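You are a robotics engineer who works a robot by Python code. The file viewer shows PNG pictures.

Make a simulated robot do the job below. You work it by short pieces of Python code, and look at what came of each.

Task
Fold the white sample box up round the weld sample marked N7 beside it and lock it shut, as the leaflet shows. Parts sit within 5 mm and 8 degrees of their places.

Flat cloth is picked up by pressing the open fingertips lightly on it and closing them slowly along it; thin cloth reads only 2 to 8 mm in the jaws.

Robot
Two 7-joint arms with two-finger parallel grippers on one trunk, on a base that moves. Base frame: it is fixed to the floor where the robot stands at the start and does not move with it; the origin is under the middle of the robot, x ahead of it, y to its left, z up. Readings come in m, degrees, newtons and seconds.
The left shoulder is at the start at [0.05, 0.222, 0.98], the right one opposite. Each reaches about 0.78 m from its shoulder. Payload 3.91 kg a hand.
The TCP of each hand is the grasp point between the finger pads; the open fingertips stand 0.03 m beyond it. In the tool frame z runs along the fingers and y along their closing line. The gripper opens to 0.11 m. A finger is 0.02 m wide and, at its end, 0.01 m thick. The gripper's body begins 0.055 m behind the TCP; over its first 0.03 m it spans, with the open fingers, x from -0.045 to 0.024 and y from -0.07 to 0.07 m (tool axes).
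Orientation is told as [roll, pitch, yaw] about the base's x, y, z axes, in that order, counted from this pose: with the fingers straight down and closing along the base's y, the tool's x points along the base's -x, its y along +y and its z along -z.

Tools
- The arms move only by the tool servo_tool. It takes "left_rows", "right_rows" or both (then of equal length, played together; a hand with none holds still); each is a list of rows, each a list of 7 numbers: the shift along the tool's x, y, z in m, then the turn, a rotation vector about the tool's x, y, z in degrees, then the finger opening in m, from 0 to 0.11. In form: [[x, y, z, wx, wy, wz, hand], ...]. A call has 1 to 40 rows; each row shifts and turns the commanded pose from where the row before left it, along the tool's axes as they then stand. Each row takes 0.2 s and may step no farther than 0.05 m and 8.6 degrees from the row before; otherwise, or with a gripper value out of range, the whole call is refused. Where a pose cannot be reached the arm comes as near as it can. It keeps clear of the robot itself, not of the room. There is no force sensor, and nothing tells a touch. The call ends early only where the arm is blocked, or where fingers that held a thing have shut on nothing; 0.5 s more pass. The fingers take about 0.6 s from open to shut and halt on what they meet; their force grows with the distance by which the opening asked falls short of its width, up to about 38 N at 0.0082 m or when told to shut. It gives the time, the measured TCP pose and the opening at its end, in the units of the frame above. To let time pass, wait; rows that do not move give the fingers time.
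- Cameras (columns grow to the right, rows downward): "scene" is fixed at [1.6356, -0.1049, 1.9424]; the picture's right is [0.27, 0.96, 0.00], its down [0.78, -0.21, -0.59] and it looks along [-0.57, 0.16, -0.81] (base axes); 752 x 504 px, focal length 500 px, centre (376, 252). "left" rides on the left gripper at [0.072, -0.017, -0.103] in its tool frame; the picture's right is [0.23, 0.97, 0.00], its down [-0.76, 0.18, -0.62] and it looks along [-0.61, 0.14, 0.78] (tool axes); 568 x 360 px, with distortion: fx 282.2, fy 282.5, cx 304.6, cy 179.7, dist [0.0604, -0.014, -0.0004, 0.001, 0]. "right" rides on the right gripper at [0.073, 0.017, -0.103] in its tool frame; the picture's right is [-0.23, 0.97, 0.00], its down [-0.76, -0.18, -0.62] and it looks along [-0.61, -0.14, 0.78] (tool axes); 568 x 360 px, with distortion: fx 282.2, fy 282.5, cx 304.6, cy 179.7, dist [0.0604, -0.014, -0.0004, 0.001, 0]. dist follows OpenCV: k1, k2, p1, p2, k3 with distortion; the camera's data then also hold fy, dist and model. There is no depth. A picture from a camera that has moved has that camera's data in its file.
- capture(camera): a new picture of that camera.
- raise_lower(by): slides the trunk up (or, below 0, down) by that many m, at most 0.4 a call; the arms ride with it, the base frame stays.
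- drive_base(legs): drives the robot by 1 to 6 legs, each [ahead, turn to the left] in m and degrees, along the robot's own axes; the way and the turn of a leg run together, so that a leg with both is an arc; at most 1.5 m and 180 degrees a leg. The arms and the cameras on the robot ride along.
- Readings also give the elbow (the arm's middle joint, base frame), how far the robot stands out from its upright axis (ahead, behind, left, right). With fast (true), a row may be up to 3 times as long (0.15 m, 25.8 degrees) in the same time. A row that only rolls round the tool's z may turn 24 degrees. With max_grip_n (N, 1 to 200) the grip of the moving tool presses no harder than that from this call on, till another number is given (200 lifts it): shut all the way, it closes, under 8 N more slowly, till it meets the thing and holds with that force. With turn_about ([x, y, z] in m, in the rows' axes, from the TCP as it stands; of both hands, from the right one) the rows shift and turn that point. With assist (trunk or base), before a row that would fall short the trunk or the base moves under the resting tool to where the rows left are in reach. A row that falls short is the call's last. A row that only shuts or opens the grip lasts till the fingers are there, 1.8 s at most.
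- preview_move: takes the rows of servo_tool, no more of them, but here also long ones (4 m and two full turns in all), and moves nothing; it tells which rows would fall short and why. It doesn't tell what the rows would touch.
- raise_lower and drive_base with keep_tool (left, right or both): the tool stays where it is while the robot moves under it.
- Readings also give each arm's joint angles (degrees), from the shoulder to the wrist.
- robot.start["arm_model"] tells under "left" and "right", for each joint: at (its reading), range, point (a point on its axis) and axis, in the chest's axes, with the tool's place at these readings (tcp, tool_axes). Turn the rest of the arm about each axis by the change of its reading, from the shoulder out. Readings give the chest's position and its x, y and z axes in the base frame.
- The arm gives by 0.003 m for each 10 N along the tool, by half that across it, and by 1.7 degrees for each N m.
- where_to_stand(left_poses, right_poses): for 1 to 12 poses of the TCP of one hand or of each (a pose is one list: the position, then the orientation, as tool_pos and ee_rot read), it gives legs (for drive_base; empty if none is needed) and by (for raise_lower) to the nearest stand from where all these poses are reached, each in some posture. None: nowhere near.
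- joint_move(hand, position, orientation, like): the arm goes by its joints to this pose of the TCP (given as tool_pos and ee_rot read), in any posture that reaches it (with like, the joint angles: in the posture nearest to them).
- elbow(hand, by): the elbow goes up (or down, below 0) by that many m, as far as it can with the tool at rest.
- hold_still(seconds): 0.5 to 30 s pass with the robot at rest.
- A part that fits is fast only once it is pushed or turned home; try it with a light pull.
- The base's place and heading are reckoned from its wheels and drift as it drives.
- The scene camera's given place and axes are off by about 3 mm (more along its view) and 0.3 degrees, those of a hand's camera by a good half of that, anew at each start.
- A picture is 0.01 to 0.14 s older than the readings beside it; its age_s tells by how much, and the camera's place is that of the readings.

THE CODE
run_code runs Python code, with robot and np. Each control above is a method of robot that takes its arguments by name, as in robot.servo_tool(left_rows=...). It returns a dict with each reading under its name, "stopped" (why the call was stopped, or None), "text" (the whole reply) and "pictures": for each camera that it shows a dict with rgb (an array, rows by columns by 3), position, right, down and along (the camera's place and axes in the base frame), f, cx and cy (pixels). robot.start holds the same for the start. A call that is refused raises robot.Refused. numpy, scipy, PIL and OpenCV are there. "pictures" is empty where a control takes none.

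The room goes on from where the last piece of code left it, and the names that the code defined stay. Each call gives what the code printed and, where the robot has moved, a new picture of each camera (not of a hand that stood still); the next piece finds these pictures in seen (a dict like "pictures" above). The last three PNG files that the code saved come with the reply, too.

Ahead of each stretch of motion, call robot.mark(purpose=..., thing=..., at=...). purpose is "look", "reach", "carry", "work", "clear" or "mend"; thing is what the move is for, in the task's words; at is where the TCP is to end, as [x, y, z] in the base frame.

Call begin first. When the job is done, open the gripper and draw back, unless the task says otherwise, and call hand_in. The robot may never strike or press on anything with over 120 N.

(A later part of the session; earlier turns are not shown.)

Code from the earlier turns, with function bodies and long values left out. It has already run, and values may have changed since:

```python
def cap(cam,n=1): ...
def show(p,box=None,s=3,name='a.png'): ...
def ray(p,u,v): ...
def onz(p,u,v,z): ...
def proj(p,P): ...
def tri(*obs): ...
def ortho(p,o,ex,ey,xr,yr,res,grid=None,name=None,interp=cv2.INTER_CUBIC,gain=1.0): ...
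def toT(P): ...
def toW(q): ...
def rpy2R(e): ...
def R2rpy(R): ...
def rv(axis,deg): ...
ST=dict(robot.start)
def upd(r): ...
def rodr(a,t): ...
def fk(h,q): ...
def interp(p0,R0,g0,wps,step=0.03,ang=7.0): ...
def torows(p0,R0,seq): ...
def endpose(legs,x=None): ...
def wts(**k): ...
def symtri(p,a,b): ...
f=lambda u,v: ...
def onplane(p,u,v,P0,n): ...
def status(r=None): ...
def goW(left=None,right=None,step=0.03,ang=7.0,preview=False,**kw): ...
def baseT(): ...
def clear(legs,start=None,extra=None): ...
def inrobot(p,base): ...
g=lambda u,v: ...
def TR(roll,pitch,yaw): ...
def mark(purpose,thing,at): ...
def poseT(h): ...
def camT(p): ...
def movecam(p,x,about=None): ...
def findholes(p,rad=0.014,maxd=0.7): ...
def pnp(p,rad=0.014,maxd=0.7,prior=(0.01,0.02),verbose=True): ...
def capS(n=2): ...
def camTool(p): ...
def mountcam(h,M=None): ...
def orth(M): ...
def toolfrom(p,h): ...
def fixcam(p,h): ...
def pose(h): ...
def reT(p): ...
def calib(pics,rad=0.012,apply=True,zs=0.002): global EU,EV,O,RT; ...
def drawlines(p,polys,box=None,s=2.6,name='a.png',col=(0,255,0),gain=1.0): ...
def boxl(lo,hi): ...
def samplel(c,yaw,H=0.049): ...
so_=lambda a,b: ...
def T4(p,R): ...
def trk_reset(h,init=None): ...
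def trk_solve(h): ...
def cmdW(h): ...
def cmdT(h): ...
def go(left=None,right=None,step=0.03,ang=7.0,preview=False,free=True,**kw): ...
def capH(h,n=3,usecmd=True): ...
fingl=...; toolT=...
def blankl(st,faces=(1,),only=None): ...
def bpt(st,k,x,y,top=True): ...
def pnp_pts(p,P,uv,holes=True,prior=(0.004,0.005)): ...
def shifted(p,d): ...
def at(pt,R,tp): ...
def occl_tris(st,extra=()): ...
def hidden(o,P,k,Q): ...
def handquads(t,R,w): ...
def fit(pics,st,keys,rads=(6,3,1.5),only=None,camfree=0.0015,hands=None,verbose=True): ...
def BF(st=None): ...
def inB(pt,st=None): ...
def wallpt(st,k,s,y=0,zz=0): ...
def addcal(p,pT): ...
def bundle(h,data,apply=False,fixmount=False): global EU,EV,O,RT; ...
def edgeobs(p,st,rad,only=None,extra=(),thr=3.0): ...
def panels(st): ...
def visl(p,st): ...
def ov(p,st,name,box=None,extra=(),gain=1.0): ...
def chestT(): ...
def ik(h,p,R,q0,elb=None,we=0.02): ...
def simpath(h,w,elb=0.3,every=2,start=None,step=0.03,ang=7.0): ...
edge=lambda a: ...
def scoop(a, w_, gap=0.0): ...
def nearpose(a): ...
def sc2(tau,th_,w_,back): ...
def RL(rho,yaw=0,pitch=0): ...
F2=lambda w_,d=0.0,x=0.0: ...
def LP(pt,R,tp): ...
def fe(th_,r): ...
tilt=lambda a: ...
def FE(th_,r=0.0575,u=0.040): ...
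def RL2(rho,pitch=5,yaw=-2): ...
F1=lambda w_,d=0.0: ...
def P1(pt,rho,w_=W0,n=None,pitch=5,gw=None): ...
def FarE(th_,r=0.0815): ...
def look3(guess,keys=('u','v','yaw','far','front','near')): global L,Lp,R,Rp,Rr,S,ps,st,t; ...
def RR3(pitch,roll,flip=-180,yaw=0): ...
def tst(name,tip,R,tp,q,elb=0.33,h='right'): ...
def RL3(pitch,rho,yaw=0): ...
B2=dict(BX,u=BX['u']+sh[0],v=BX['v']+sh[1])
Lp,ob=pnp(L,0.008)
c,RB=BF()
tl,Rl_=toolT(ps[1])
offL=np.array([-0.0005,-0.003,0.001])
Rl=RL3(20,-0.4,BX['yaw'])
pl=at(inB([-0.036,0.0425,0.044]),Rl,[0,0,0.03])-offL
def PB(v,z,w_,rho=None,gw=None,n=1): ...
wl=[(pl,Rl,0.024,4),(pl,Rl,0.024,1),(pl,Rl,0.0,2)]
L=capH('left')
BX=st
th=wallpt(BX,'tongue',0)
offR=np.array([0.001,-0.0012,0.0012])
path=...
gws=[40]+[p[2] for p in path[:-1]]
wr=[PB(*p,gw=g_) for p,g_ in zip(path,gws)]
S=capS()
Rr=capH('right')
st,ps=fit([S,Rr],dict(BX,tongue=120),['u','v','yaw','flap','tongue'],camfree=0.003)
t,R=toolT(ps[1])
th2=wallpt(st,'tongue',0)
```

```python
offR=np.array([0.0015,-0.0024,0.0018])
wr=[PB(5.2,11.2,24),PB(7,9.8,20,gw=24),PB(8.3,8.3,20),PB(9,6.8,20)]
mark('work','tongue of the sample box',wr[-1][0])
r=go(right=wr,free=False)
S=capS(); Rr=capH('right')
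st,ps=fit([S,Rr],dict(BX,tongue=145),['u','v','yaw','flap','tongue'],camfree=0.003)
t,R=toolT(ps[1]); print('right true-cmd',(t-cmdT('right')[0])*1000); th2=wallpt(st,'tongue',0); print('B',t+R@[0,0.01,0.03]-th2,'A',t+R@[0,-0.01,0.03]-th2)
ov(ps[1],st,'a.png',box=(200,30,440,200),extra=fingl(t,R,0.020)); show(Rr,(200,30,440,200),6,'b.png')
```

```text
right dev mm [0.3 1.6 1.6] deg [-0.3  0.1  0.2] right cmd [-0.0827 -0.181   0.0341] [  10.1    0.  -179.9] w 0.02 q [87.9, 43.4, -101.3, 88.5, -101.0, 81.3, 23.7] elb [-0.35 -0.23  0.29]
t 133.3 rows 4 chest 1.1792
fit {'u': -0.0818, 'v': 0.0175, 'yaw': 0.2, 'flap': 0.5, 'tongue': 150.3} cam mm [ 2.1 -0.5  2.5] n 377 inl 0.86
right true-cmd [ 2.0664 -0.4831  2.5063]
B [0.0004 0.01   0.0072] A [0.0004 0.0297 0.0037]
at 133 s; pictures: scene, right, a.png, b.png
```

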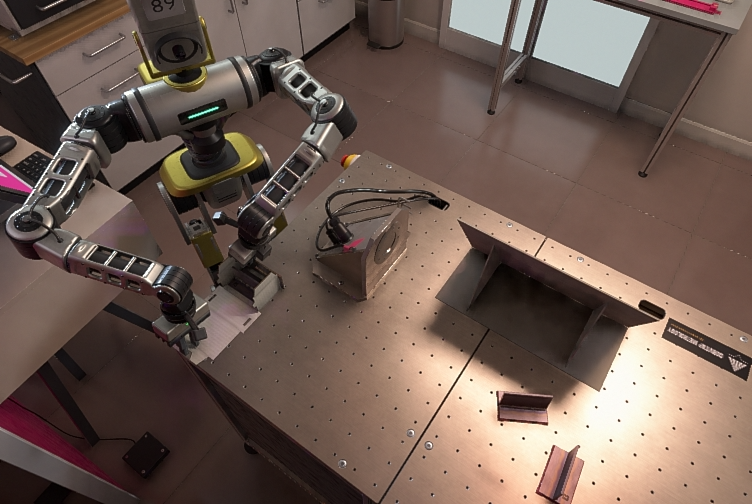

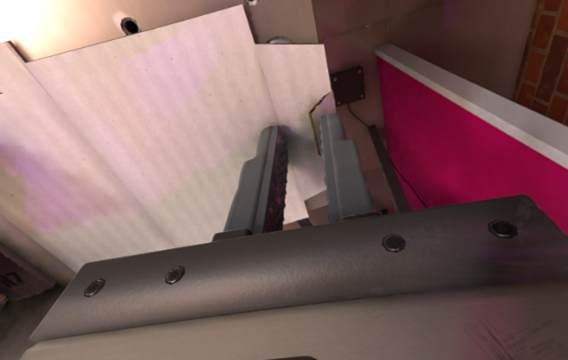

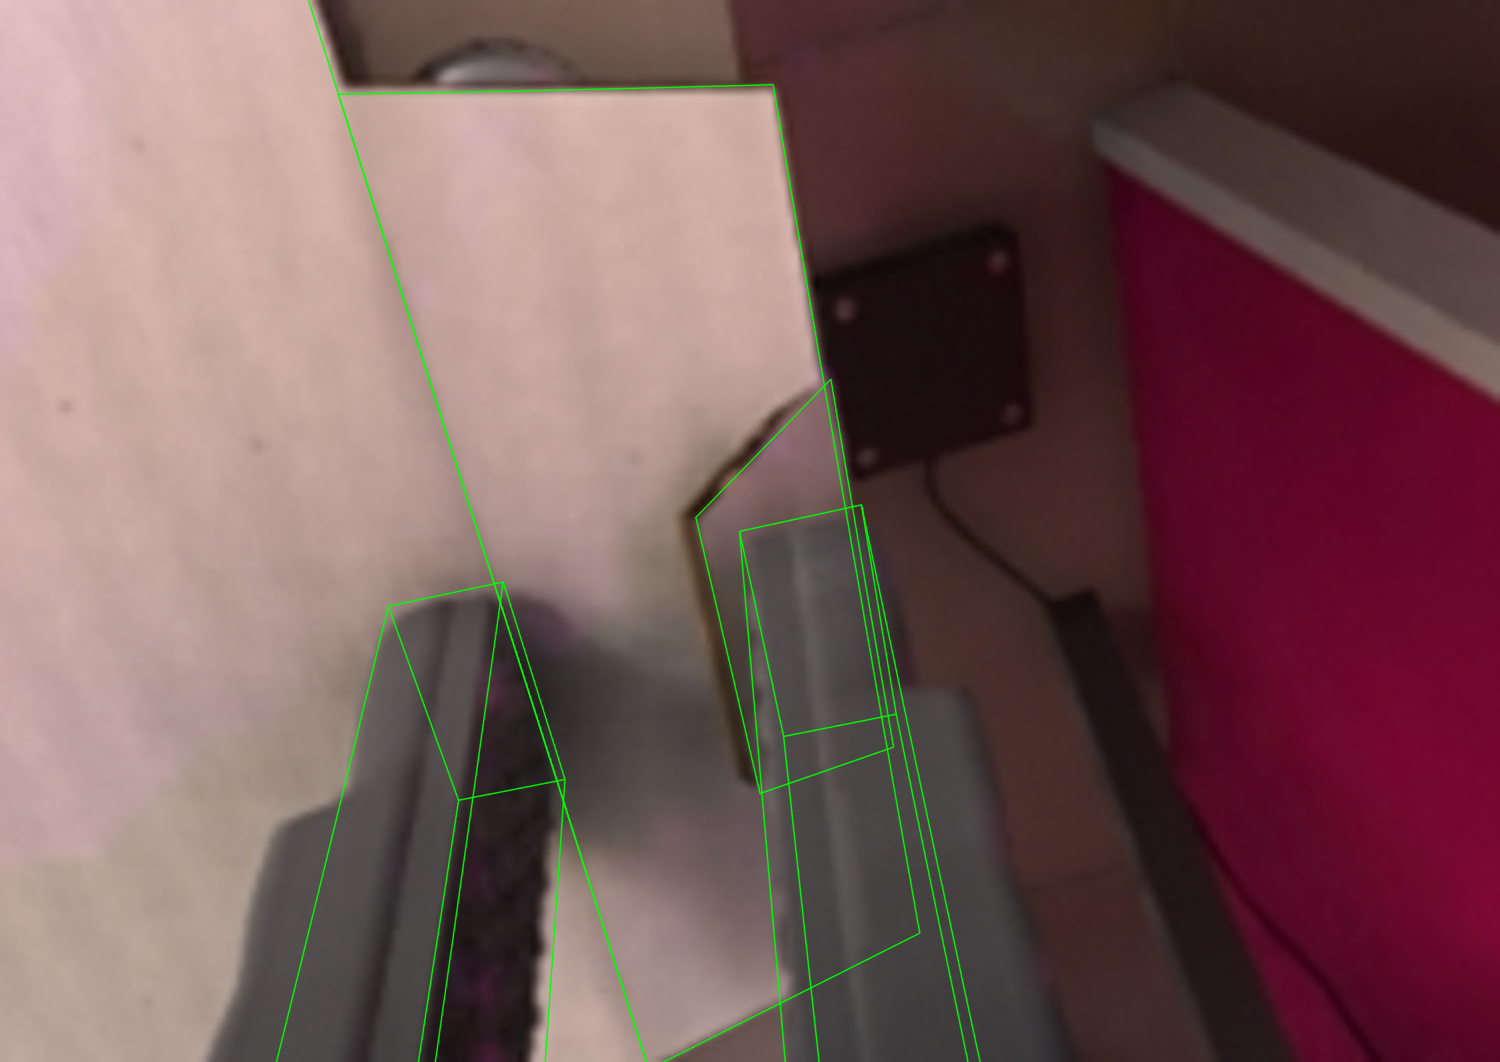

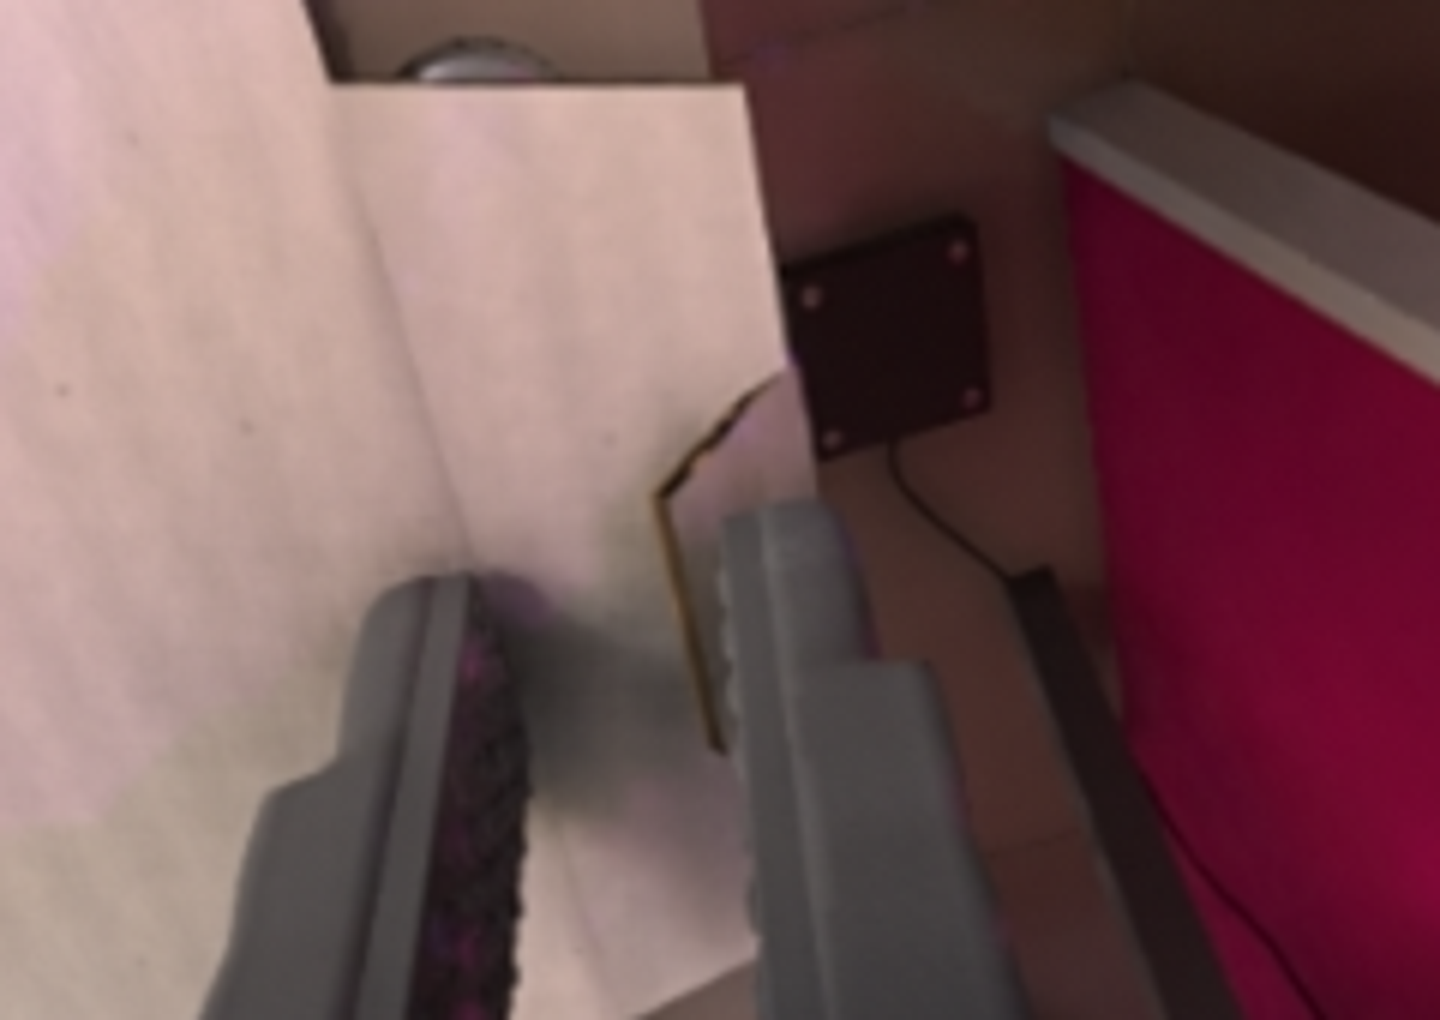

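```python
offR=np.array([0.0015,-0.001,0.0024]); th=wallpt(dict(st,flap=0),'tongue',0)
wr=[PB(11,5.8,20,-7),PB(11.4,4.4,20,-4),PB(11.4,4.4,20,-4)]
mark('work','tongue of the sample box',wr[-1][0])
r=go(right=wr,free=False)
R1=capH('right')
st1,ps=fit([R1],dict(st,tongue=160),['tongue'],camfree=0.003)
t,R=toolT(ps[0]); print('B',t+R@[0,0.01,0.03]-th)
wr=[PB(7,11,20,-4),PB(0,16,20,-3),PB(-8,25,20,0,n=2)]
mark('clear','tongue of the sample box',wr[-1][0])
r=go(right=wr)
S=capS(); Rr=capH('right')
st,ps=fit([S,Rr],dict(st,tongue=85),['u','v','yaw','flap','tongue'],camfree=0.003)
t,R=toolT(ps[1]); print('right true-cmd',(t-cmdT('right')[0])*1000)
ov(ps[1],st,'a.png',box=(200,30,440,200),extra=fingl(t,R,0.020)); show(R1,(200,30,440,200),6,'b.png'); ov(S,st,'c.png',box=(160,310,260,390))
```

```text
right dev mm [0.9 1.4 1. ] deg [-0.1 -0.1  0.3] right cmd [-0.0826 -0.1821  0.0325] [   4.     0.  -179.9] w 0.02 q [86.4, 45.0, -99.0, 86.0, -95.8, 79.5, 18.6] elb [-0.36 -0.24  0.28]
t 134.1 rows 3 chest 1.1793
fit {'tongue': 165.9} cam mm [ 1.4 -0.1  1.5] n 75 inl 0.88
B [-0.0001  0.0123  0.0035]
right dev mm [0.  2.1 0.6] deg [0.2 0.2 0.1] right cmd [-0.0828 -0.203   0.0541] [  -0.    -0.  -179.9] w 0.0199 q [87.4, 46.8, -96.5, 81.4, -90.3, 81.6, 11.3] elb [-0.36 -0.24  0.28]
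t 135.5 rows 4 chest 1.1793
fit {'u': -0.0815, 'v': 0.0165, 'yaw': 0.0, 'flap': 1.0, 'tongue': 85.0} cam mm [ 1.2 -1.3  1.5] n 457 inl 0.91
right true-cmd [ 1.2237 -1.3044  1.5161]
at 135 s; pictures: scene, right, a.png, b.png, c.png
```

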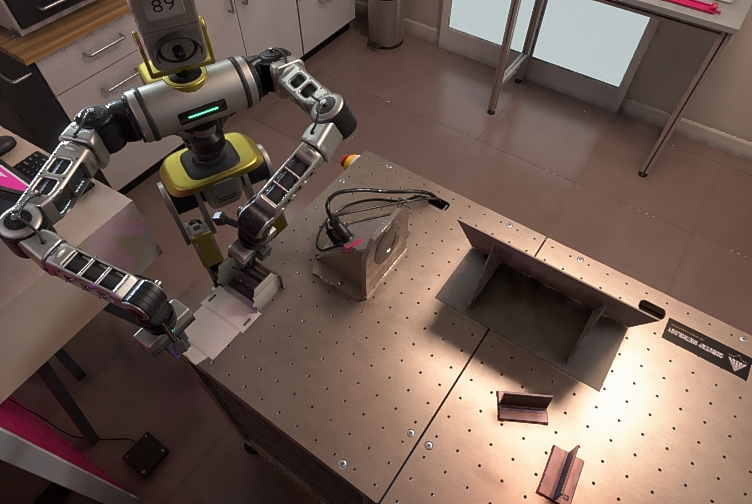

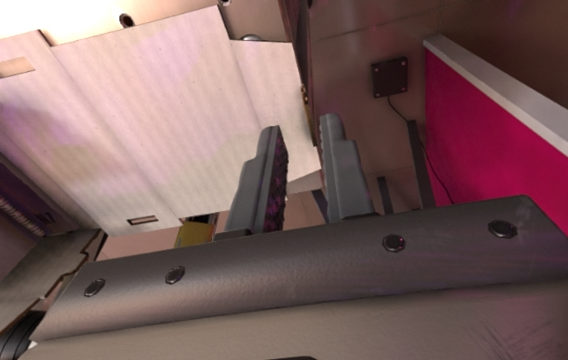

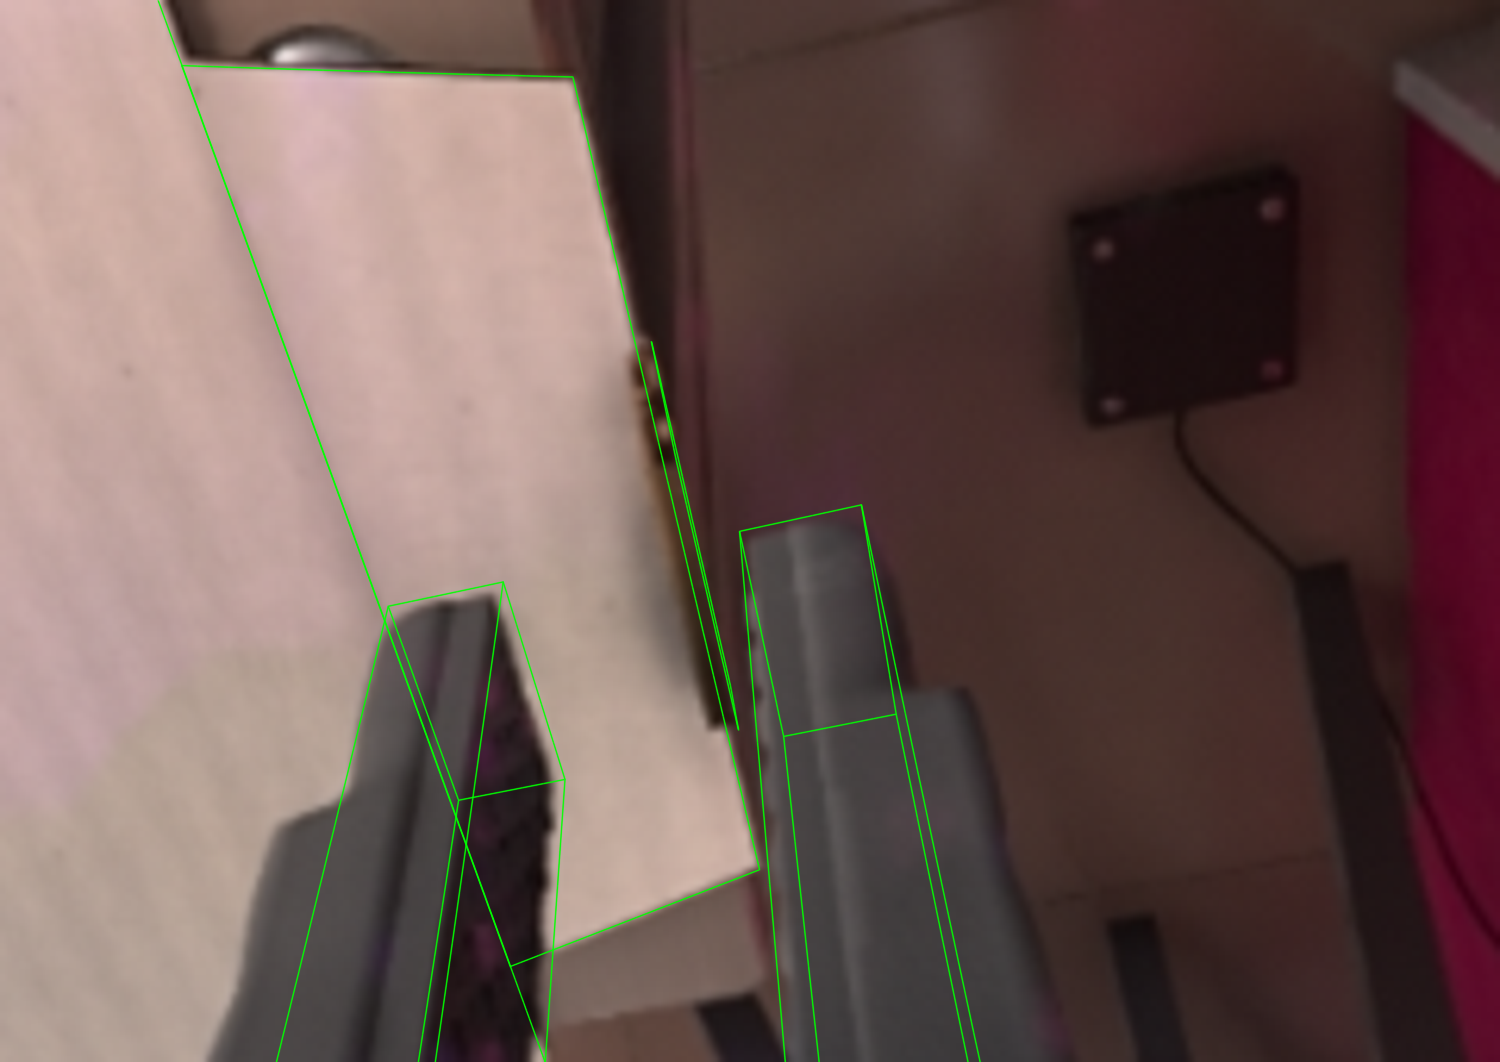

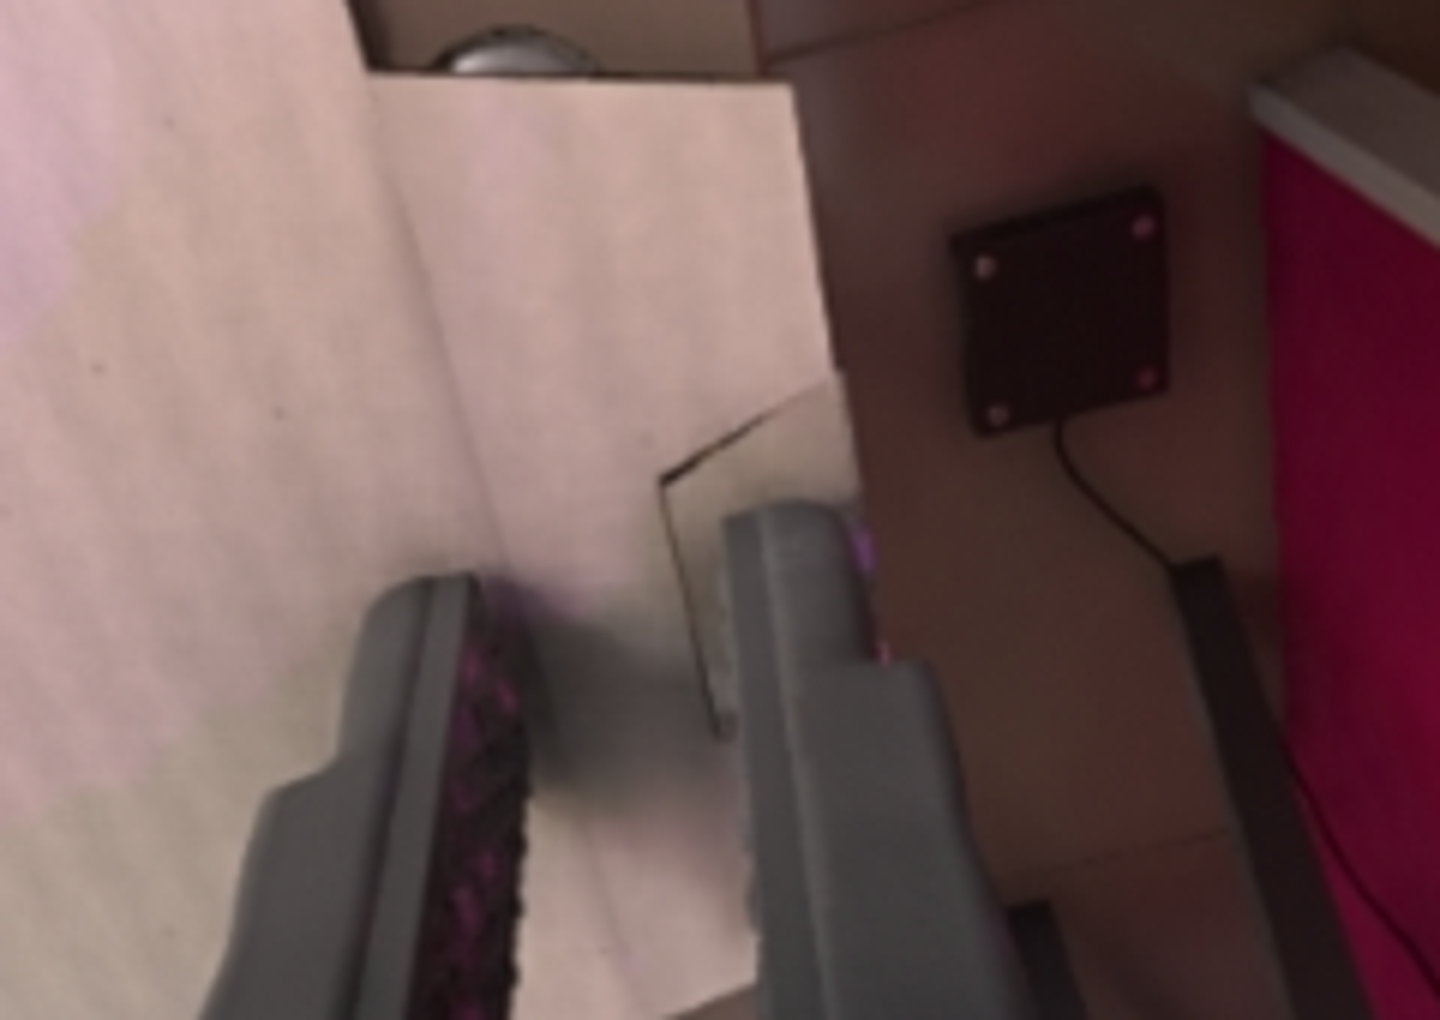

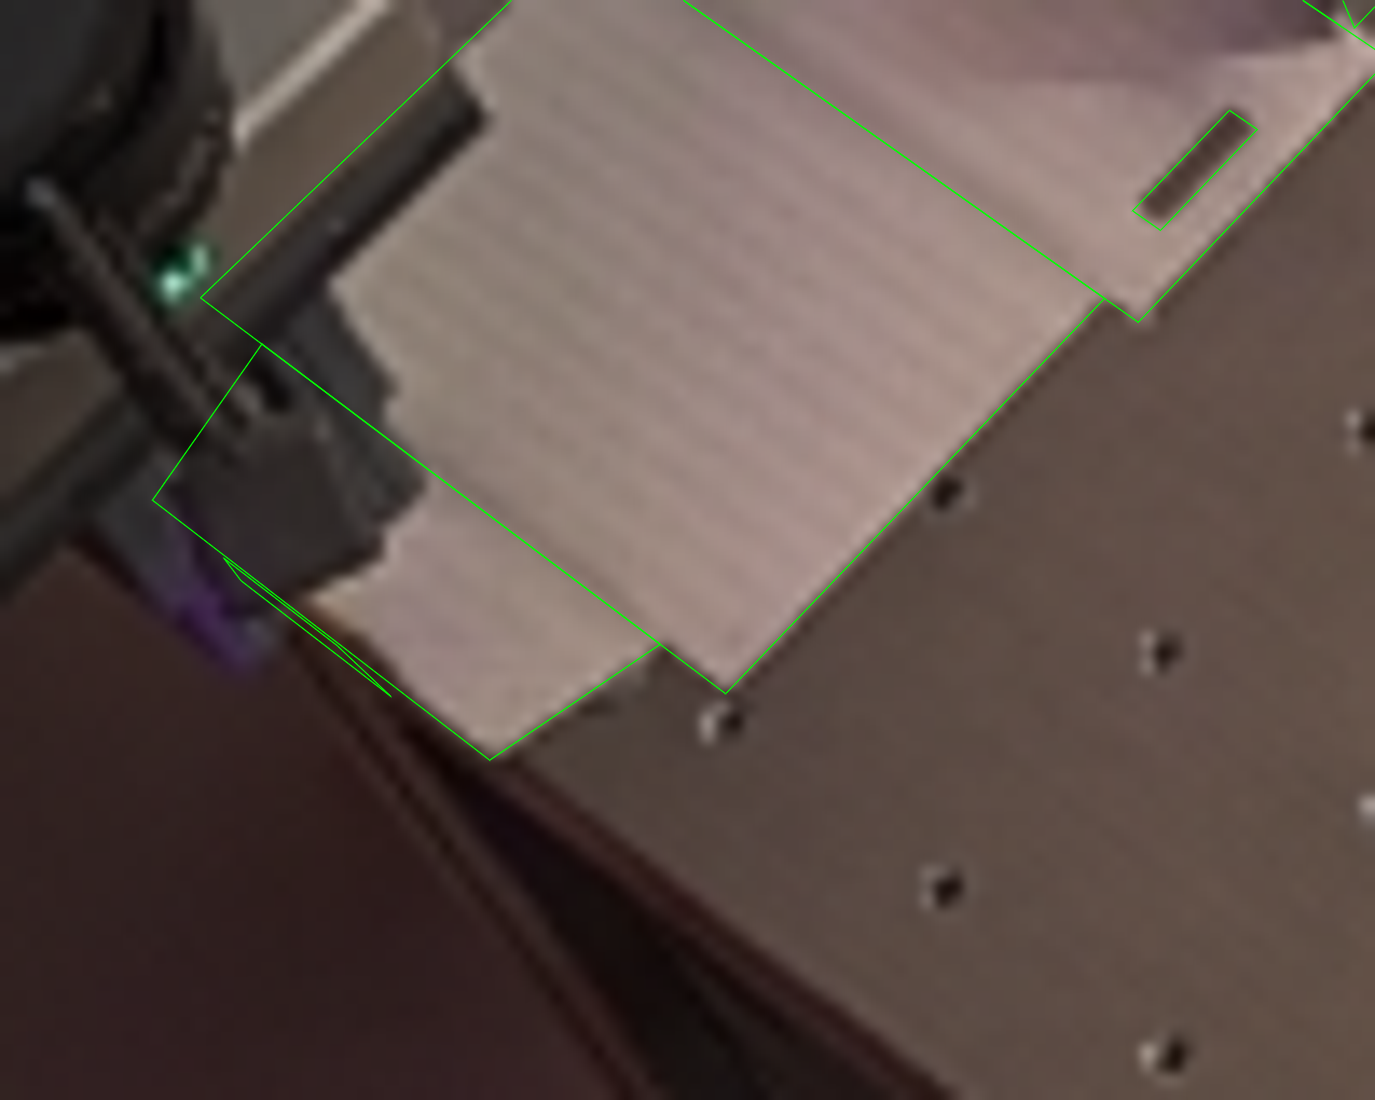

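```python
BX=dict(st,flap=0,tongue=88,back=0,lid=0,dfar=0,dnear=0)
from matplotlib.path import Path as MPath
```

```text
Traceback (most recent call last):
  File "code90", line 2, in <module>
    from matplotlib.path import Path as MPath
ModuleNotFoundError: No module named 'matplotlib'
at 135 s; pictures: none, as the robot has not moved
```

```python
import cv2
BX=dict(st,flap=0,tongue=88,back=0,lid=0,dfar=0,dnear=0)
LOC={}
for k,(T,polys) in panels(BX).items():
    P=np.array(polys[0]); pts=[]
    for a,b in zip(P,np.roll(P,-1,0)): pts+=list(np.linspace(a,b,int(np.linalg.norm(b-a)/0.001)+2))
    cn=(P*1e4).astype(np.float32)
    for x in np.arange(P[:,0].min(),P[:,0].max(),0.002):
        for y in np.arange(P[:,1].min(),P[:,1].max(),0.002):
            if cv2.pointPolygonTest(cn,(float(x*1e4),float(y*1e4)),False)>0: pts.append((x,y))
    pts=np.array(pts); LOC[k]=np.r_[np.c_[pts,np.full(len(pts),0.00125)],np.c_[pts,np.full(len(pts),-0.00125)]]
def boxpts(st,keys=None):
    return {k:LOC[k]@T[:3,:3].T+T[:3,3] for k,(T,_) in panels(st).items() if keys is None or k in keys}
def hparts(h,w):
    s=1 if h=='right' else -1; a=w/2
    return {'f+':[((-.01,a-.0005,.008),(.01,a+.010,.03)),((-.0105,a-.0005,-.055),(.0105,a+.016,.010))],
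            'f-':[((-.01,-a-.010,.008),(.01,-a+.0005,.03)),((-.0105,-a-.016,-.055),(.0105,-a+.0005,.010))],
            'body':[((-.024,-.07,-.105),(.024,.07,-.055)),((-.047,-.025,-.11),(0,.025,-.06)),((-.042,-.042,-.24),(.042,.042,-.105))],
            'cam':[((.062,s*.019-.017,-.13),(.098,s*.019+.017,-.094)),((.03,s*.012-.012,-.15),(.08,s*.012+.012,-.115))]}
def sdb(P,lo,hi):
    lo=np.array(lo);hi=np.array(hi); q=np.abs(P-(lo+hi)/2)-(hi-lo)/2
    return np.linalg.norm(np.maximum(q,0),axis=1)+np.minimum(q.max(1),0)
def hdist(h,t,R,w,P,parts=None):
    Q=(P-t)@R; return {k:min(sdb(Q,*b).min() for b in bs) for k,bs in hparts(h,w).items() if parts is None or k in parts}
def hpts(h,t,R,w,d=0.005,parts=None):
    out=[]
    for k,bs in hparts(h,w).items():
        if parts and k not in parts: continue
        for lo,hi in bs:
            g_=np.stack(np.meshgrid(*[np.linspace(l,u,int((u-l)/d)+2) for l,u in zip(lo,hi)]),-1).reshape(-1,3)
            out.append(g_[(np.isclose(g_,lo)|np.isclose(g_,hi)).any(1)])
    return np.concatenate(out)@R.T+t
def clr(h,t,R,w,st,other=None,lim=0.012):
    o={}
    for k,P in boxpts(st).items():
        for p,d in hdist(h,t,R,w,P).items():
            if d<lim: o[p+':'+k]=round(d*1000,1)
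    H=hpts(h,t,R,w); d=sdb(H,(-0.1425,-0.205,-0.1),(1,1,0)).min()
    if d<lim: o['table']=round(d*1000,1)
    if other: o['other']=round(min(hdist(*other,H).values())*1000)
    return {k:float(v) for k,v in o.items()}
def earpose(th_,R,w,s,u=-0.064,st=None,extra=0.0):
    st=dict(st or BX,back=th_); P=boxpts(st,['back'])['back']; tp=[0.01,w/2,0.03]
    lo,hi=-0.03,0.0
    for _ in range(12):
        m=(lo+hi)/2; t=at(wallpt(st,'back',s,u,m),R,tp)
        if hdist('right',t,R,w,P,['f+'])['f+']>0.0001: lo=m
        else: hi=m
    t=at(wallpt(st,'back',s,u,lo+extra),R,tp)
    Q=(P-at(wallpt(st,'back',s,u,lo),R,tp))@R; i=np.argmin(np.min([sdb(Q,*b) for b in hparts('right',w)['f+']],0))
    return t,st,LOC['back'][i],Q[i]
print(wallpt(BX,'back',0.05,-0.064))
tl,Rl_=cmdT('left'); OL=('left',tl+offL,Rl_,0.002)
for (p_,r_,y_,w_) in ((38,18,15,0.05),(40,20,20,0.04)):
    print(p_,r_,y_,w_); q=np.array(ST['right_joint angles'])
    for th_,s in ((0,0.053),(20,0.050),(40,0.048),(60,0.048),(75,0.050),(90,0.053)):
        R=RR3(p_,r_,-180,y_); t,s2,cl,cq=earpose(th_,R,w_,s)
        print(th_,'contact',(cl*1000).round(),(cq*1000).round(),clr('right',t,R,w_,s2,OL,0.02))
        if th_ in (0,90): q=tst('   ',t,R,[0,0,0],q,0.29)
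```

```text
[-0.1454 -0.076   0.0013]
38 18 15 0.05
0 contact [ 62. -71.  -1.] [10. 29. 15.] {'f-:base': 17.8, 'f-:near': 16.9, 'f+:back': 0.1, 'f-:back': 5.5, 'f+:lid': 6.4, 'table': 0.5, 'other': 88.0}
    [  84.   74. -116.  125. -103.   25.   18.] err 0.000 elb [-0.51 -0.27  0.28] wr [-0.28 -0.14  0.16] d 0.307
20 contact [ 59. -71.  -1.] [10. 25. 16.] {'f-:near': 16.3, 'f+:back': 0.1, 'f-:back': 18.9, 'f+:lid': 7.2, 'table': 5.8, 'other': 79.0}
40 contact [ 59. -71.  -1.] [10. 25. 16.] {'f-:near': 16.1, 'f+:back': 0.1, 'f+:lid': 7.9, 'other': 68.0}
60 contact [ 59. -71.  -1.] [10. 24. 17.] {'f+:near': 19.3, 'f-:near': 16.4, 'f-:dnear': 16.8, 'f+:back': 0.1, 'f+:lid': 8.1, 'other': 56.0}
75 contact [ 50. -65.  -1.] [ 9. 24. 29.] {'f+:near': 10.7, 'f-:near': 17.0, 'f-:dnear': 16.6, 'f+:back': 0.1, 'f+:lid': 7.6, 'other': 48.0}
90 contact [ 50. -69.  -1.] [ 4. 24. 30.] {'f+:near': 5.0, 'f-:near': 19.0, 'f+:dnear': 9.2, 'f-:dnear': 16.8, 'f+:back': 0.1, 'f+:lid': 6.6, 'other': 43.0}
    [  89.   73. -109.  136. -111.   36.   38.] err 0.000 elb [-0.5  -0.27  0.29] wr [-0.28 -0.09  0.22] d 0.254
40 20 20 0.04
0 contact [ 62. -71.  -1.] [10. 22. 14.] {'f+:back': 0.1, 'f-:back': 5.5, 'f+:lid': 5.6, 'table': -0.3, 'other': 99.0}
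    [  83.   75. -115.  120.  -82.   24.   -6.] err 0.000 elb [-0.51 -0.26  0.28] wr [-0.27 -0.16  0.15] d 0.326
20 contact [ 60. -71.  -1.] [10. 20. 16.] {'f-:near': 18.9, 'f+:back': 0.1, 'f-:back': 15.1, 'f+:lid': 6.8, 'table': 5.3, 'other': 89.0}
40 contact [ 59. -71.  -1.] [10. 19. 17.] {'f-:near': 16.5, 'f+:back': 0.1, 'f+:lid': 7.4, 'table': 19.7, 'other': 78.0}
60 contact [ 48. -65.  -1.] [ 9. 19. 29.] {'f+:near': 18.8, 'f-:near': 16.9, 'f-:dnear': 17.7, 'f+:back': 0.1, 'f+:lid': 7.8, 'other': 64.0}
75 contact [ 50. -65.  -1.] [ 9. 19. 29.] {'f+:near': 10.7, 'f-:near': 17.2, 'f-:dnear': 17.1, 'f+:back': 0.1, 'f+:lid': 7.8, 'other': 56.0}
90 contact [ 52. -65.  -1.] [ 8. 20. 30.] {'f+:near': 4.9, 'f-:near': 18.6, 'f+:dnear': 9.1, 'f-:dnear': 17.3, 'f+:back': 0.1, 'f+:lid': 6.8, 'other': 48.0}
    [  89.   74. -110.  133.  -98.   32.   21.] err 0.000 elb [-0.51 -0.27  0.29] wr [-0.27 -0.11  0.21] d 0.271
at 135 s; pictures: none, as the robot has not moved
```

```python
for (p_,r_,y_,w_) in ((30,18,10,0.07),(28,20,12,0.06),(26,22,12,0.06),(24,22,15,0.05),(28,25,10,0.07)):
    print(p_,r_,y_,w_); q=np.array(ST['right_joint angles'])
    for th_,s in ((0,0.054),(45,0.049),(60,0.049),(70,0.05),(80,0.051),(90,0.053)):
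        R=RR3(p_,r_,-180,y_); t,s2,cl,cq=earpose(th_,R,w_,s,u=-0.0652)
        print(th_,'contact',(cl*1000).round(),(cq*1000).round(),clr('right',t,R,w_,s2,OL,0.018))
        if th_ in (0,90): q=tst('   ',t,R,[0,0,0],q,0.29)
```

```text
30 18 10 0.07
0 contact [ 59. -71.  -1.] [10. 35. 16.] {'f-:near': 15.6, 'f+:back': 0.1, 'f-:back': 14.6, 'f+:lid': 7.1, 'table': 2.5, 'other': 71.0}
    [  86.   71. -113.  126. -105.   35.   29.] err 0.000 elb [-0.49 -0.27  0.28] wr [-0.26 -0.12  0.18] d 0.301
45 contact [ 60. -71.  -1.] [10. 34. 17.] {'f-:near': 16.8, 'f+:back': 0.1, 'f+:lid': 7.9, 'other': 51.0}
60 contact [ 61. -71.  -1.] [10. 34. 17.] {'f-:near': 17.3, 'f-:dnear': 17.1, 'f+:back': 0.1, 'f+:lid': 7.7, 'other': 43.0}
70 contact [ 50. -65.  -1.] [10. 34. 30.] {'f+:near': 13.8, 'f-:dnear': 17.3, 'f+:back': 0.1, 'f+:lid': 7.4, 'other': 38.0}
80 contact [ 50. -67.  -1.] [ 8. 34. 30.] {'f+:near': 10.6, 'f+:dnear': 18.0, 'f-:dnear': 17.3, 'f+:back': 0.1, 'f+:lid': 7.2, 'other': 36.0}
90 contact [ 52. -67.  -1.] [ 8. 35. 30.] {'f+:near': 6.1, 'f+:dnear': 10.0, 'f-:dnear': 17.5, 'f+:back': 0.1, 'f+:lid': 6.7, 'other': 34.0}
    [  89.   67. -103.  136. -107.   47.   45.] err 0.000 elb [-0.47 -0.27  0.29] wr [-0.26 -0.07  0.24] d 0.255
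28 20 12 0.06
0 contact [ 62. -71.  -1.] [10. 32. 14.] {'f-:base': 17.5, 'f-:near': 15.7, 'f+:back': 0.1, 'f-:back': 7.5, 'f+:lid': 6.5, 'table': 2.2, 'other': 80.0}
    [  87.   70. -113.  123.  -94.   36.   18.] err 0.000 elb [-0.48 -0.27  0.28] wr [-0.25 -0.14  0.18] d 0.317
45 contact [ 62. -71.  -1.] [10. 29. 15.] {'f-:near': 16.9, 'f+:back': 0.1, 'f+:lid': 7.3, 'body:lid': 17.0, 'other': 57.0}
60 contact [ 62. -71.  -1.] [10. 29. 15.] {'f-:near': 17.3, 'f-:dnear': 17.2, 'f+:back': 0.1, 'f+:lid': 7.1, 'other': 44.0}
70 contact [ 50. -65.  -1.] [10. 29. 30.] {'f+:near': 13.8, 'f-:dnear': 17.4, 'f+:back': 0.1, 'f+:lid': 6.9, 'cam:flap': 13.7, 'other': 37.0}
80 contact [ 50. -67.  -1.] [ 8. 30. 30.] {'f+:near': 10.5, 'f+:dnear': 17.6, 'f-:dnear': 17.5, 'f+:back': 0.1, 'f+:lid': 6.8, 'other': 33.0}
90 contact [ 51. -71.  -1.] [ 4. 29. 30.] {'f+:near': 6.1, 'f+:dnear': 9.9, 'f-:dnear': 17.6, 'f+:back': 0.1, 'f+:lid': 6.5, 'other': 31.0}
    [  89.   68. -102.  133.  -98.   47.   35.] err 0.000 elb [-0.47 -0.27  0.29] wr [-0.25 -0.09  0.24] d 0.270
26 22 12 0.06
0 contact [ 62. -71.  -1.] [10. 31. 12.] {'f-:base': 17.5, 'f-:near': 15.7, 'f+:back': 0.1, 'f-:back': 7.7, 'f+:lid': 6.4, 'table': 2.2, 'other': 80.0}
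    [  87.   69. -112.  120.  -88.   38.   14.] err 0.000 elb [-0.48 -0.27  0.28] wr [-0.24 -0.15  0.18] d 0.326
45 contact [ 62. -71.  -1.] [10. 29. 14.] {'f-:near': 16.8, 'f+:back': 0.1, 'f+:lid': 6.9, 'body:lid': 14.2, 'other': 56.0}
60 contact [ 62. -71.  -1.] [ 9. 29. 15.] {'f-:near': 17.6, 'f-:dnear': 17.1, 'f+:back': 0.1, 'f+:lid': 6.6, 'cam:flap': 15.3, 'other': 42.0}
70 contact [ 50. -65.  -1.] [10. 29. 30.] {'f+:near': 13.8, 'f-:dnear': 17.3, 'f+:back': 0.1, 'f+:lid': 6.5, 'cam:flap': 11.0, 'other': 34.0}
80 contact [ 50. -69.  -1.] [ 6. 29. 29.] {'f+:near': 10.5, 'f+:dnear': 17.6, 'f-:dnear': 17.4, 'f+:back': 0.1, 'f+:lid': 6.5, 'cam:flap': 16.3, 'other': 29.0}
90 contact [ 51. -71.  -1.] [ 4. 29. 30.] {'f+:near': 6.1, 'f+:dnear': 9.9, 'f-:dnear': 17.5, 'f+:back': 0.1, 'f+:lid': 6.4, 'other': 25.0}
    [  89.   67. -101.  131.  -92.   48.   32.] err 0.000 elb [-0.47 -0.27  0.29] wr [-0.24 -0.09  0.24] d 0.280
24 22 15 0.05
0 contact [ 62. -71.  -1.] [11. 24.  9.] {'f+:back': 0.1, 'f-:back': 5.9, 'f+:lid': 5.8, 'table': 1.7, 'other': 83.0}
    [  87.   68. -112.  117.  -82.   41.    6.] err 0.000 elb [-0.47 -0.27  0.28] wr [-0.23 -0.15  0.17] d 0.341
45 contact [ 62. -70.  -1.] [10. 24. 15.] {'f-:near': 17.1, 'f+:back': 0.1, 'f+:lid': 6.1, 'body:lid': 8.1, 'other': 61.0}
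60 contact [ 62. -70.  -1.] [ 9. 24. 16.] {'f-:near': 17.4, 'f-:dnear': 17.4, 'f+:back': 0.1, 'f+:lid': 5.9, 'body:lid': 12.9, 'cam:flap': 9.4, 'cam:tongue': 11.3, 'other': 45.0}
70 contact [ 50. -65.  -1.] [10. 25. 30.] {'f+:near': 13.8, 'f-:dnear': 17.6, 'f+:back': 0.1, 'f+:lid': 5.9, 'body:lid': 16.3, 'cam:flap': 7.3, 'cam:tongue': 13.1, 'other': 37.0}
80 contact [ 52. -67.  -1.] [ 8. 24. 28.] {'f+:near': 10.4, 'f+:dnear': 17.5, 'f-:dnear': 17.7, 'f+:back': 0.1, 'f+:lid': 6.0, 'cam:flap': 12.8, 'other': 30.0}
90 contact [ 52. -69.  -1.] [ 6. 24. 30.] {'f+:near': 6.0, 'f+:dnear': 9.7, 'f-:dnear': 17.8, 'f+:back': 0.1, 'f+:lid': 5.9, 'other': 25.0}
    [  89.   66. -101.  128.  -86.   51.   24.] err 0.000 elb [-0.46 -0.27  0.29] wr [-0.23 -0.1   0.25] d 0.294
28 25 10 0.07
0 contact [ 61. -71.  -1.] [10. 35. 15.] {'f-:near': 15.3, 'f+:back': 0.1, 'f-:back': 17.3, 'f+:lid': 7.3, 'table': 2.6, 'other': 70.0}
    [  86.   71. -112.  121.  -86.   35.   15.] err 0.000 elb [-0.49 -0.27  0.28] wr [-0.25 -0.15  0.17] d 0.322
45 contact [ 62. -71.  -1.] [10. 34. 16.] {'f-:near': 16.5, 'f-:dnear': 16.5, 'f+:back': 0.1, 'f+:lid': 7.3, 'other': 52.0}
60 contact [ 62. -71.  -1.] [10. 34. 15.] {'f-:dnear': 16.8, 'f+:back': 0.1, 'f+:lid': 7.1, 'cam:flap': 16.0, 'other': 40.0}
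70 contact [ 50. -65.  -1.] [10. 34. 30.] {'f+:near': 13.9, 'f-:dnear': 16.9, 'f+:back': 0.1, 'f+:lid': 7.0, 'cam:flap': 14.8, 'other': 33.0}
80 contact [ 49. -71.  -1.] [ 4. 34. 30.] {'f+:near': 10.6, 'f+:dnear': 17.8, 'f-:dnear': 17.0, 'f+:back': 0.1, 'f+:lid': 7.1, 'other': 28.0}
90 contact [ 51. -71.  -1.] [ 4. 34. 30.] {'f+:near': 6.3, 'f+:dnear': 10.1, 'f-:dnear': 17.1, 'f+:back': 0.1, 'f+:lid': 6.9, 'other': 25.0}
    [  89.   69. -102.  132.  -93.   44.   34.] err 0.000 elb [-0.48 -0.27  0.29] wr [-0.25 -0.1   0.24] d 0.275
at 135 s; pictures: none, as the robot has not moved
```

```python
Re=RR3(29,19,-180,10+BX['yaw']); We=0.07; offR=np.array([0.001,-0.001,0.001])
t0,_,_,_=earpose(0,Re,We,0.054,u=-0.066)
pre=t0+np.array([-0.016,-0.003,0.010])-offR
pR,RR_=cmdT('right')
wr=[(pR+np.array([-0.025,0.025,0.014]),RR3(8,5,-180,3),0.05,2),(pre+np.array([0.012,-0.02,0.028]),RR3(24,16,-180,8),We,4),(pre,Re,We,3)]
for p,R,g_ in interp(pR,RR_,0.02,wr): print(clr('right',p,R,g_,BX,OL,0.02))
if go(right=wr,preview=True):
    mark('reach','back wall of the sample box',pre)
    r=go(right=wr)
    S=capS(); Rr=capH('right'); L=capH('left')
    st,ps=fit([S,Rr],BX,['u','v','yaw','tongue'],camfree=0.003)
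    t,R=toolT(ps[1]); print('right true-cmd',(t-cmdT('right')[0])*1000)
    ov(ps[1],st,'a.png',extra=fingl(t,R,We)+[np.array([[-0.1425,-0.205,0],[-0.1425,0.1,0]])]); show(S,(130,200,350,420),5,'b.png')
```

```text
{'f+:tongue': 13.4, 'other': 111.0}
{'f+:tongue': 19.0, 'other': 101.0}
{'other': 80.0}
{'other': 67.0}
{'other': 66.0}
{'other': 76.0}
{'f+:back': 17.6, 'f+:lid': 16.7, 'other': 80.0}
{'f+:back': 10.0, 'f+:lid': 15.2, 'table': 17.9, 'other': 79.0}
{'f+:back': 11.2, 'f+:lid': 18.6, 'other': 79.0}
9 every row is in reach
right dev mm [-0.2  1.6 -1.2] deg [-0.2  0.1 -0.1] right cmd [-0.1921 -0.0598  0.03  ] [-21.4  27.3 179.8] w 0.0698 q [73.3, 75.3, -97.7, 128.9, -102.9, 40.8, 25.0] elb [-0.51 -0.27  0.27]
t 137.8 rows 9 chest 1.1812
fit {'u': -0.0821, 'v': 0.0168, 'yaw': 0.4, 'tongue': 95.6} cam mm [ 1.1 -1.9  0.7] n 546 inl 0.88
right true-cmd [ 1.1108 -1.9182  0.6639]
at 138 s; pictures: scene, right, a.png, b.png
```

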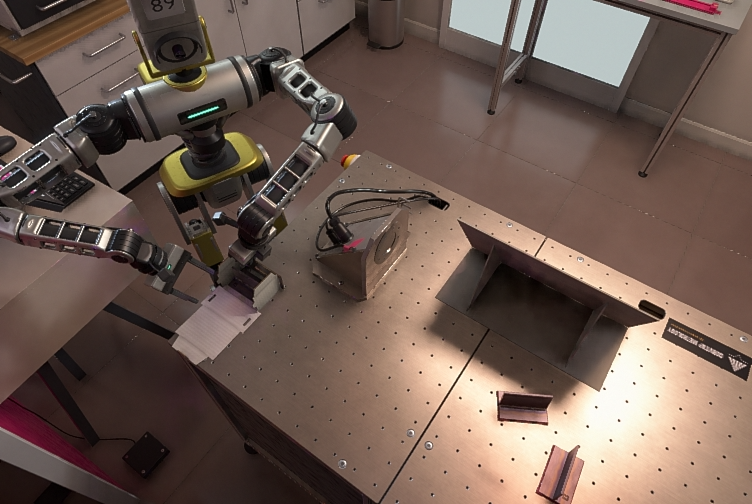

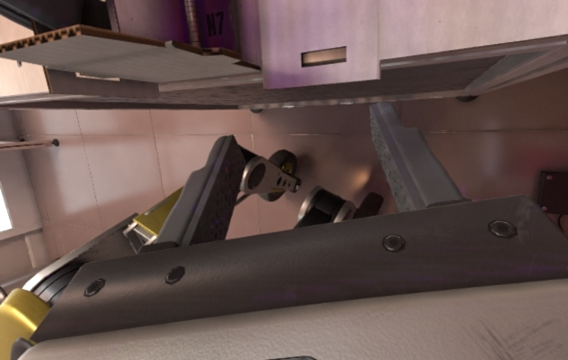

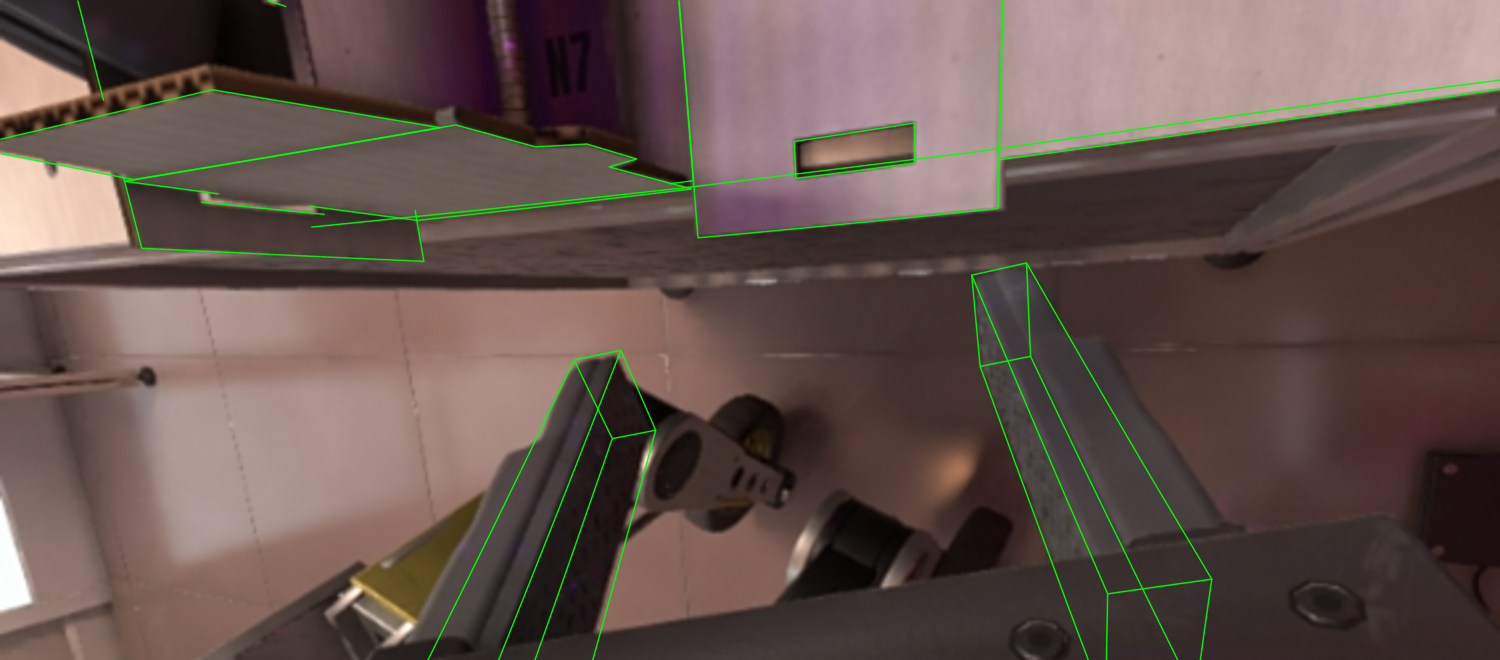

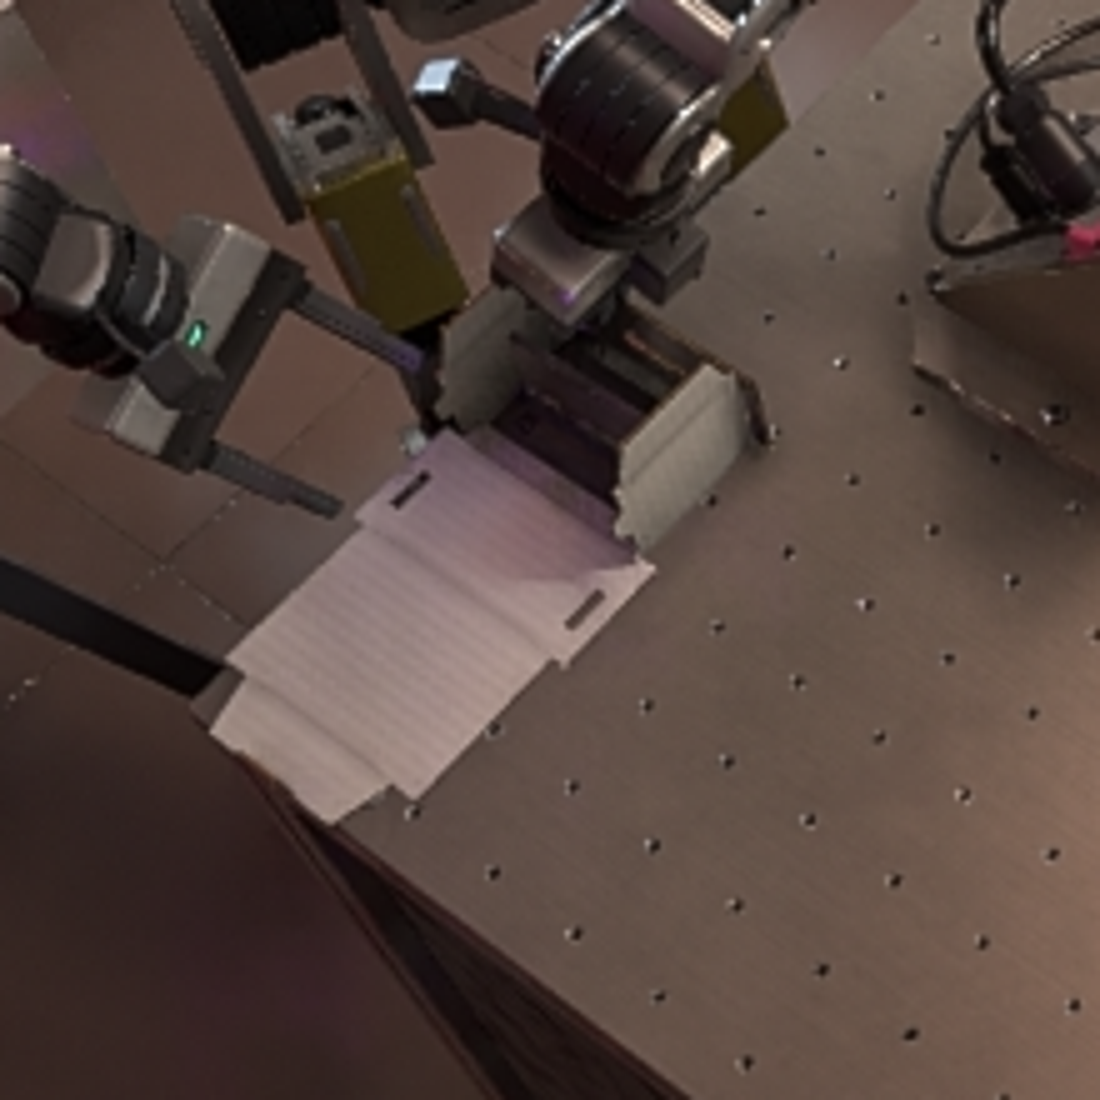

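```python
BX=dict(st,tongue=90); offR=np.array([0.001,-0.0018,0.0008])
def EP(th_,s,u=-0.0648,n=1,extra=0.0): return (earpose(th_,Re,We,s,u=u,extra=extra)[0]-offR,Re,We,n)
e0=EP(0,0.052,-0.0665)
wr=[(e0[0]+np.array([-0.008,-0.001,-0.001]),Re,We,3),(e0[0]+np.array([-0.003,0,-0.002]),Re,We,1),e0,EP(4,0.0515,-0.066),EP(9,0.051,-0.0655)]
wr+=[EP(a,np.interp(a,[0,45,70],[0.052,0.047,0.0495]),-0.0645) for a in (15,22,29,36,43,50,57,64,70)]
mark('work','back wall of the sample box',wr[-1][0])
r=go(right=wr,free=False)
S=capS(); Rr=capH('right'); L=capH('left')
st,ps=fit([S,Rr,L],dict(BX,back=70),['u','v','yaw','back','lid','near','far'],camfree=0.003)
t,R=toolT(ps[1]); print('right true-cmd',(t-cmdT('right')[0])*1000)
ov(ps[1],st,'a.png',extra=fingl(t,R,We)); ov(ps[2],st,'b.png'); show(S,(150,200,330,360),7,'c.png')
```

```text
right dev mm [1.1 0.1 0.1] deg [-0.1  0.2  0. ] right cmd [-0.1747 -0.0212  0.078 ] [-21.5  27.3 179.8] w 0.0704 q [77.9, 69.4, -92.1, 133.3, -103.2, 49.1, 36.9] elb [-0.48 -0.27  0.27]
t 141.3 rows 16 chest 1.1812
fit {'u': -0.0801, 'v': 0.0166, 'yaw': 0.3, 'back': 69.5, 'lid': -0.9, 'near': 90.7, 'far': 93.3} cam mm [ 3.  -1.4 -1.7  1.3 -3.2  0.6] n 376 inl 0.86
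right true-cmd [ 2.9614 -1.3895 -1.6894]
at 141 s; pictures: scene, right, a.png, b.png, c.png
```

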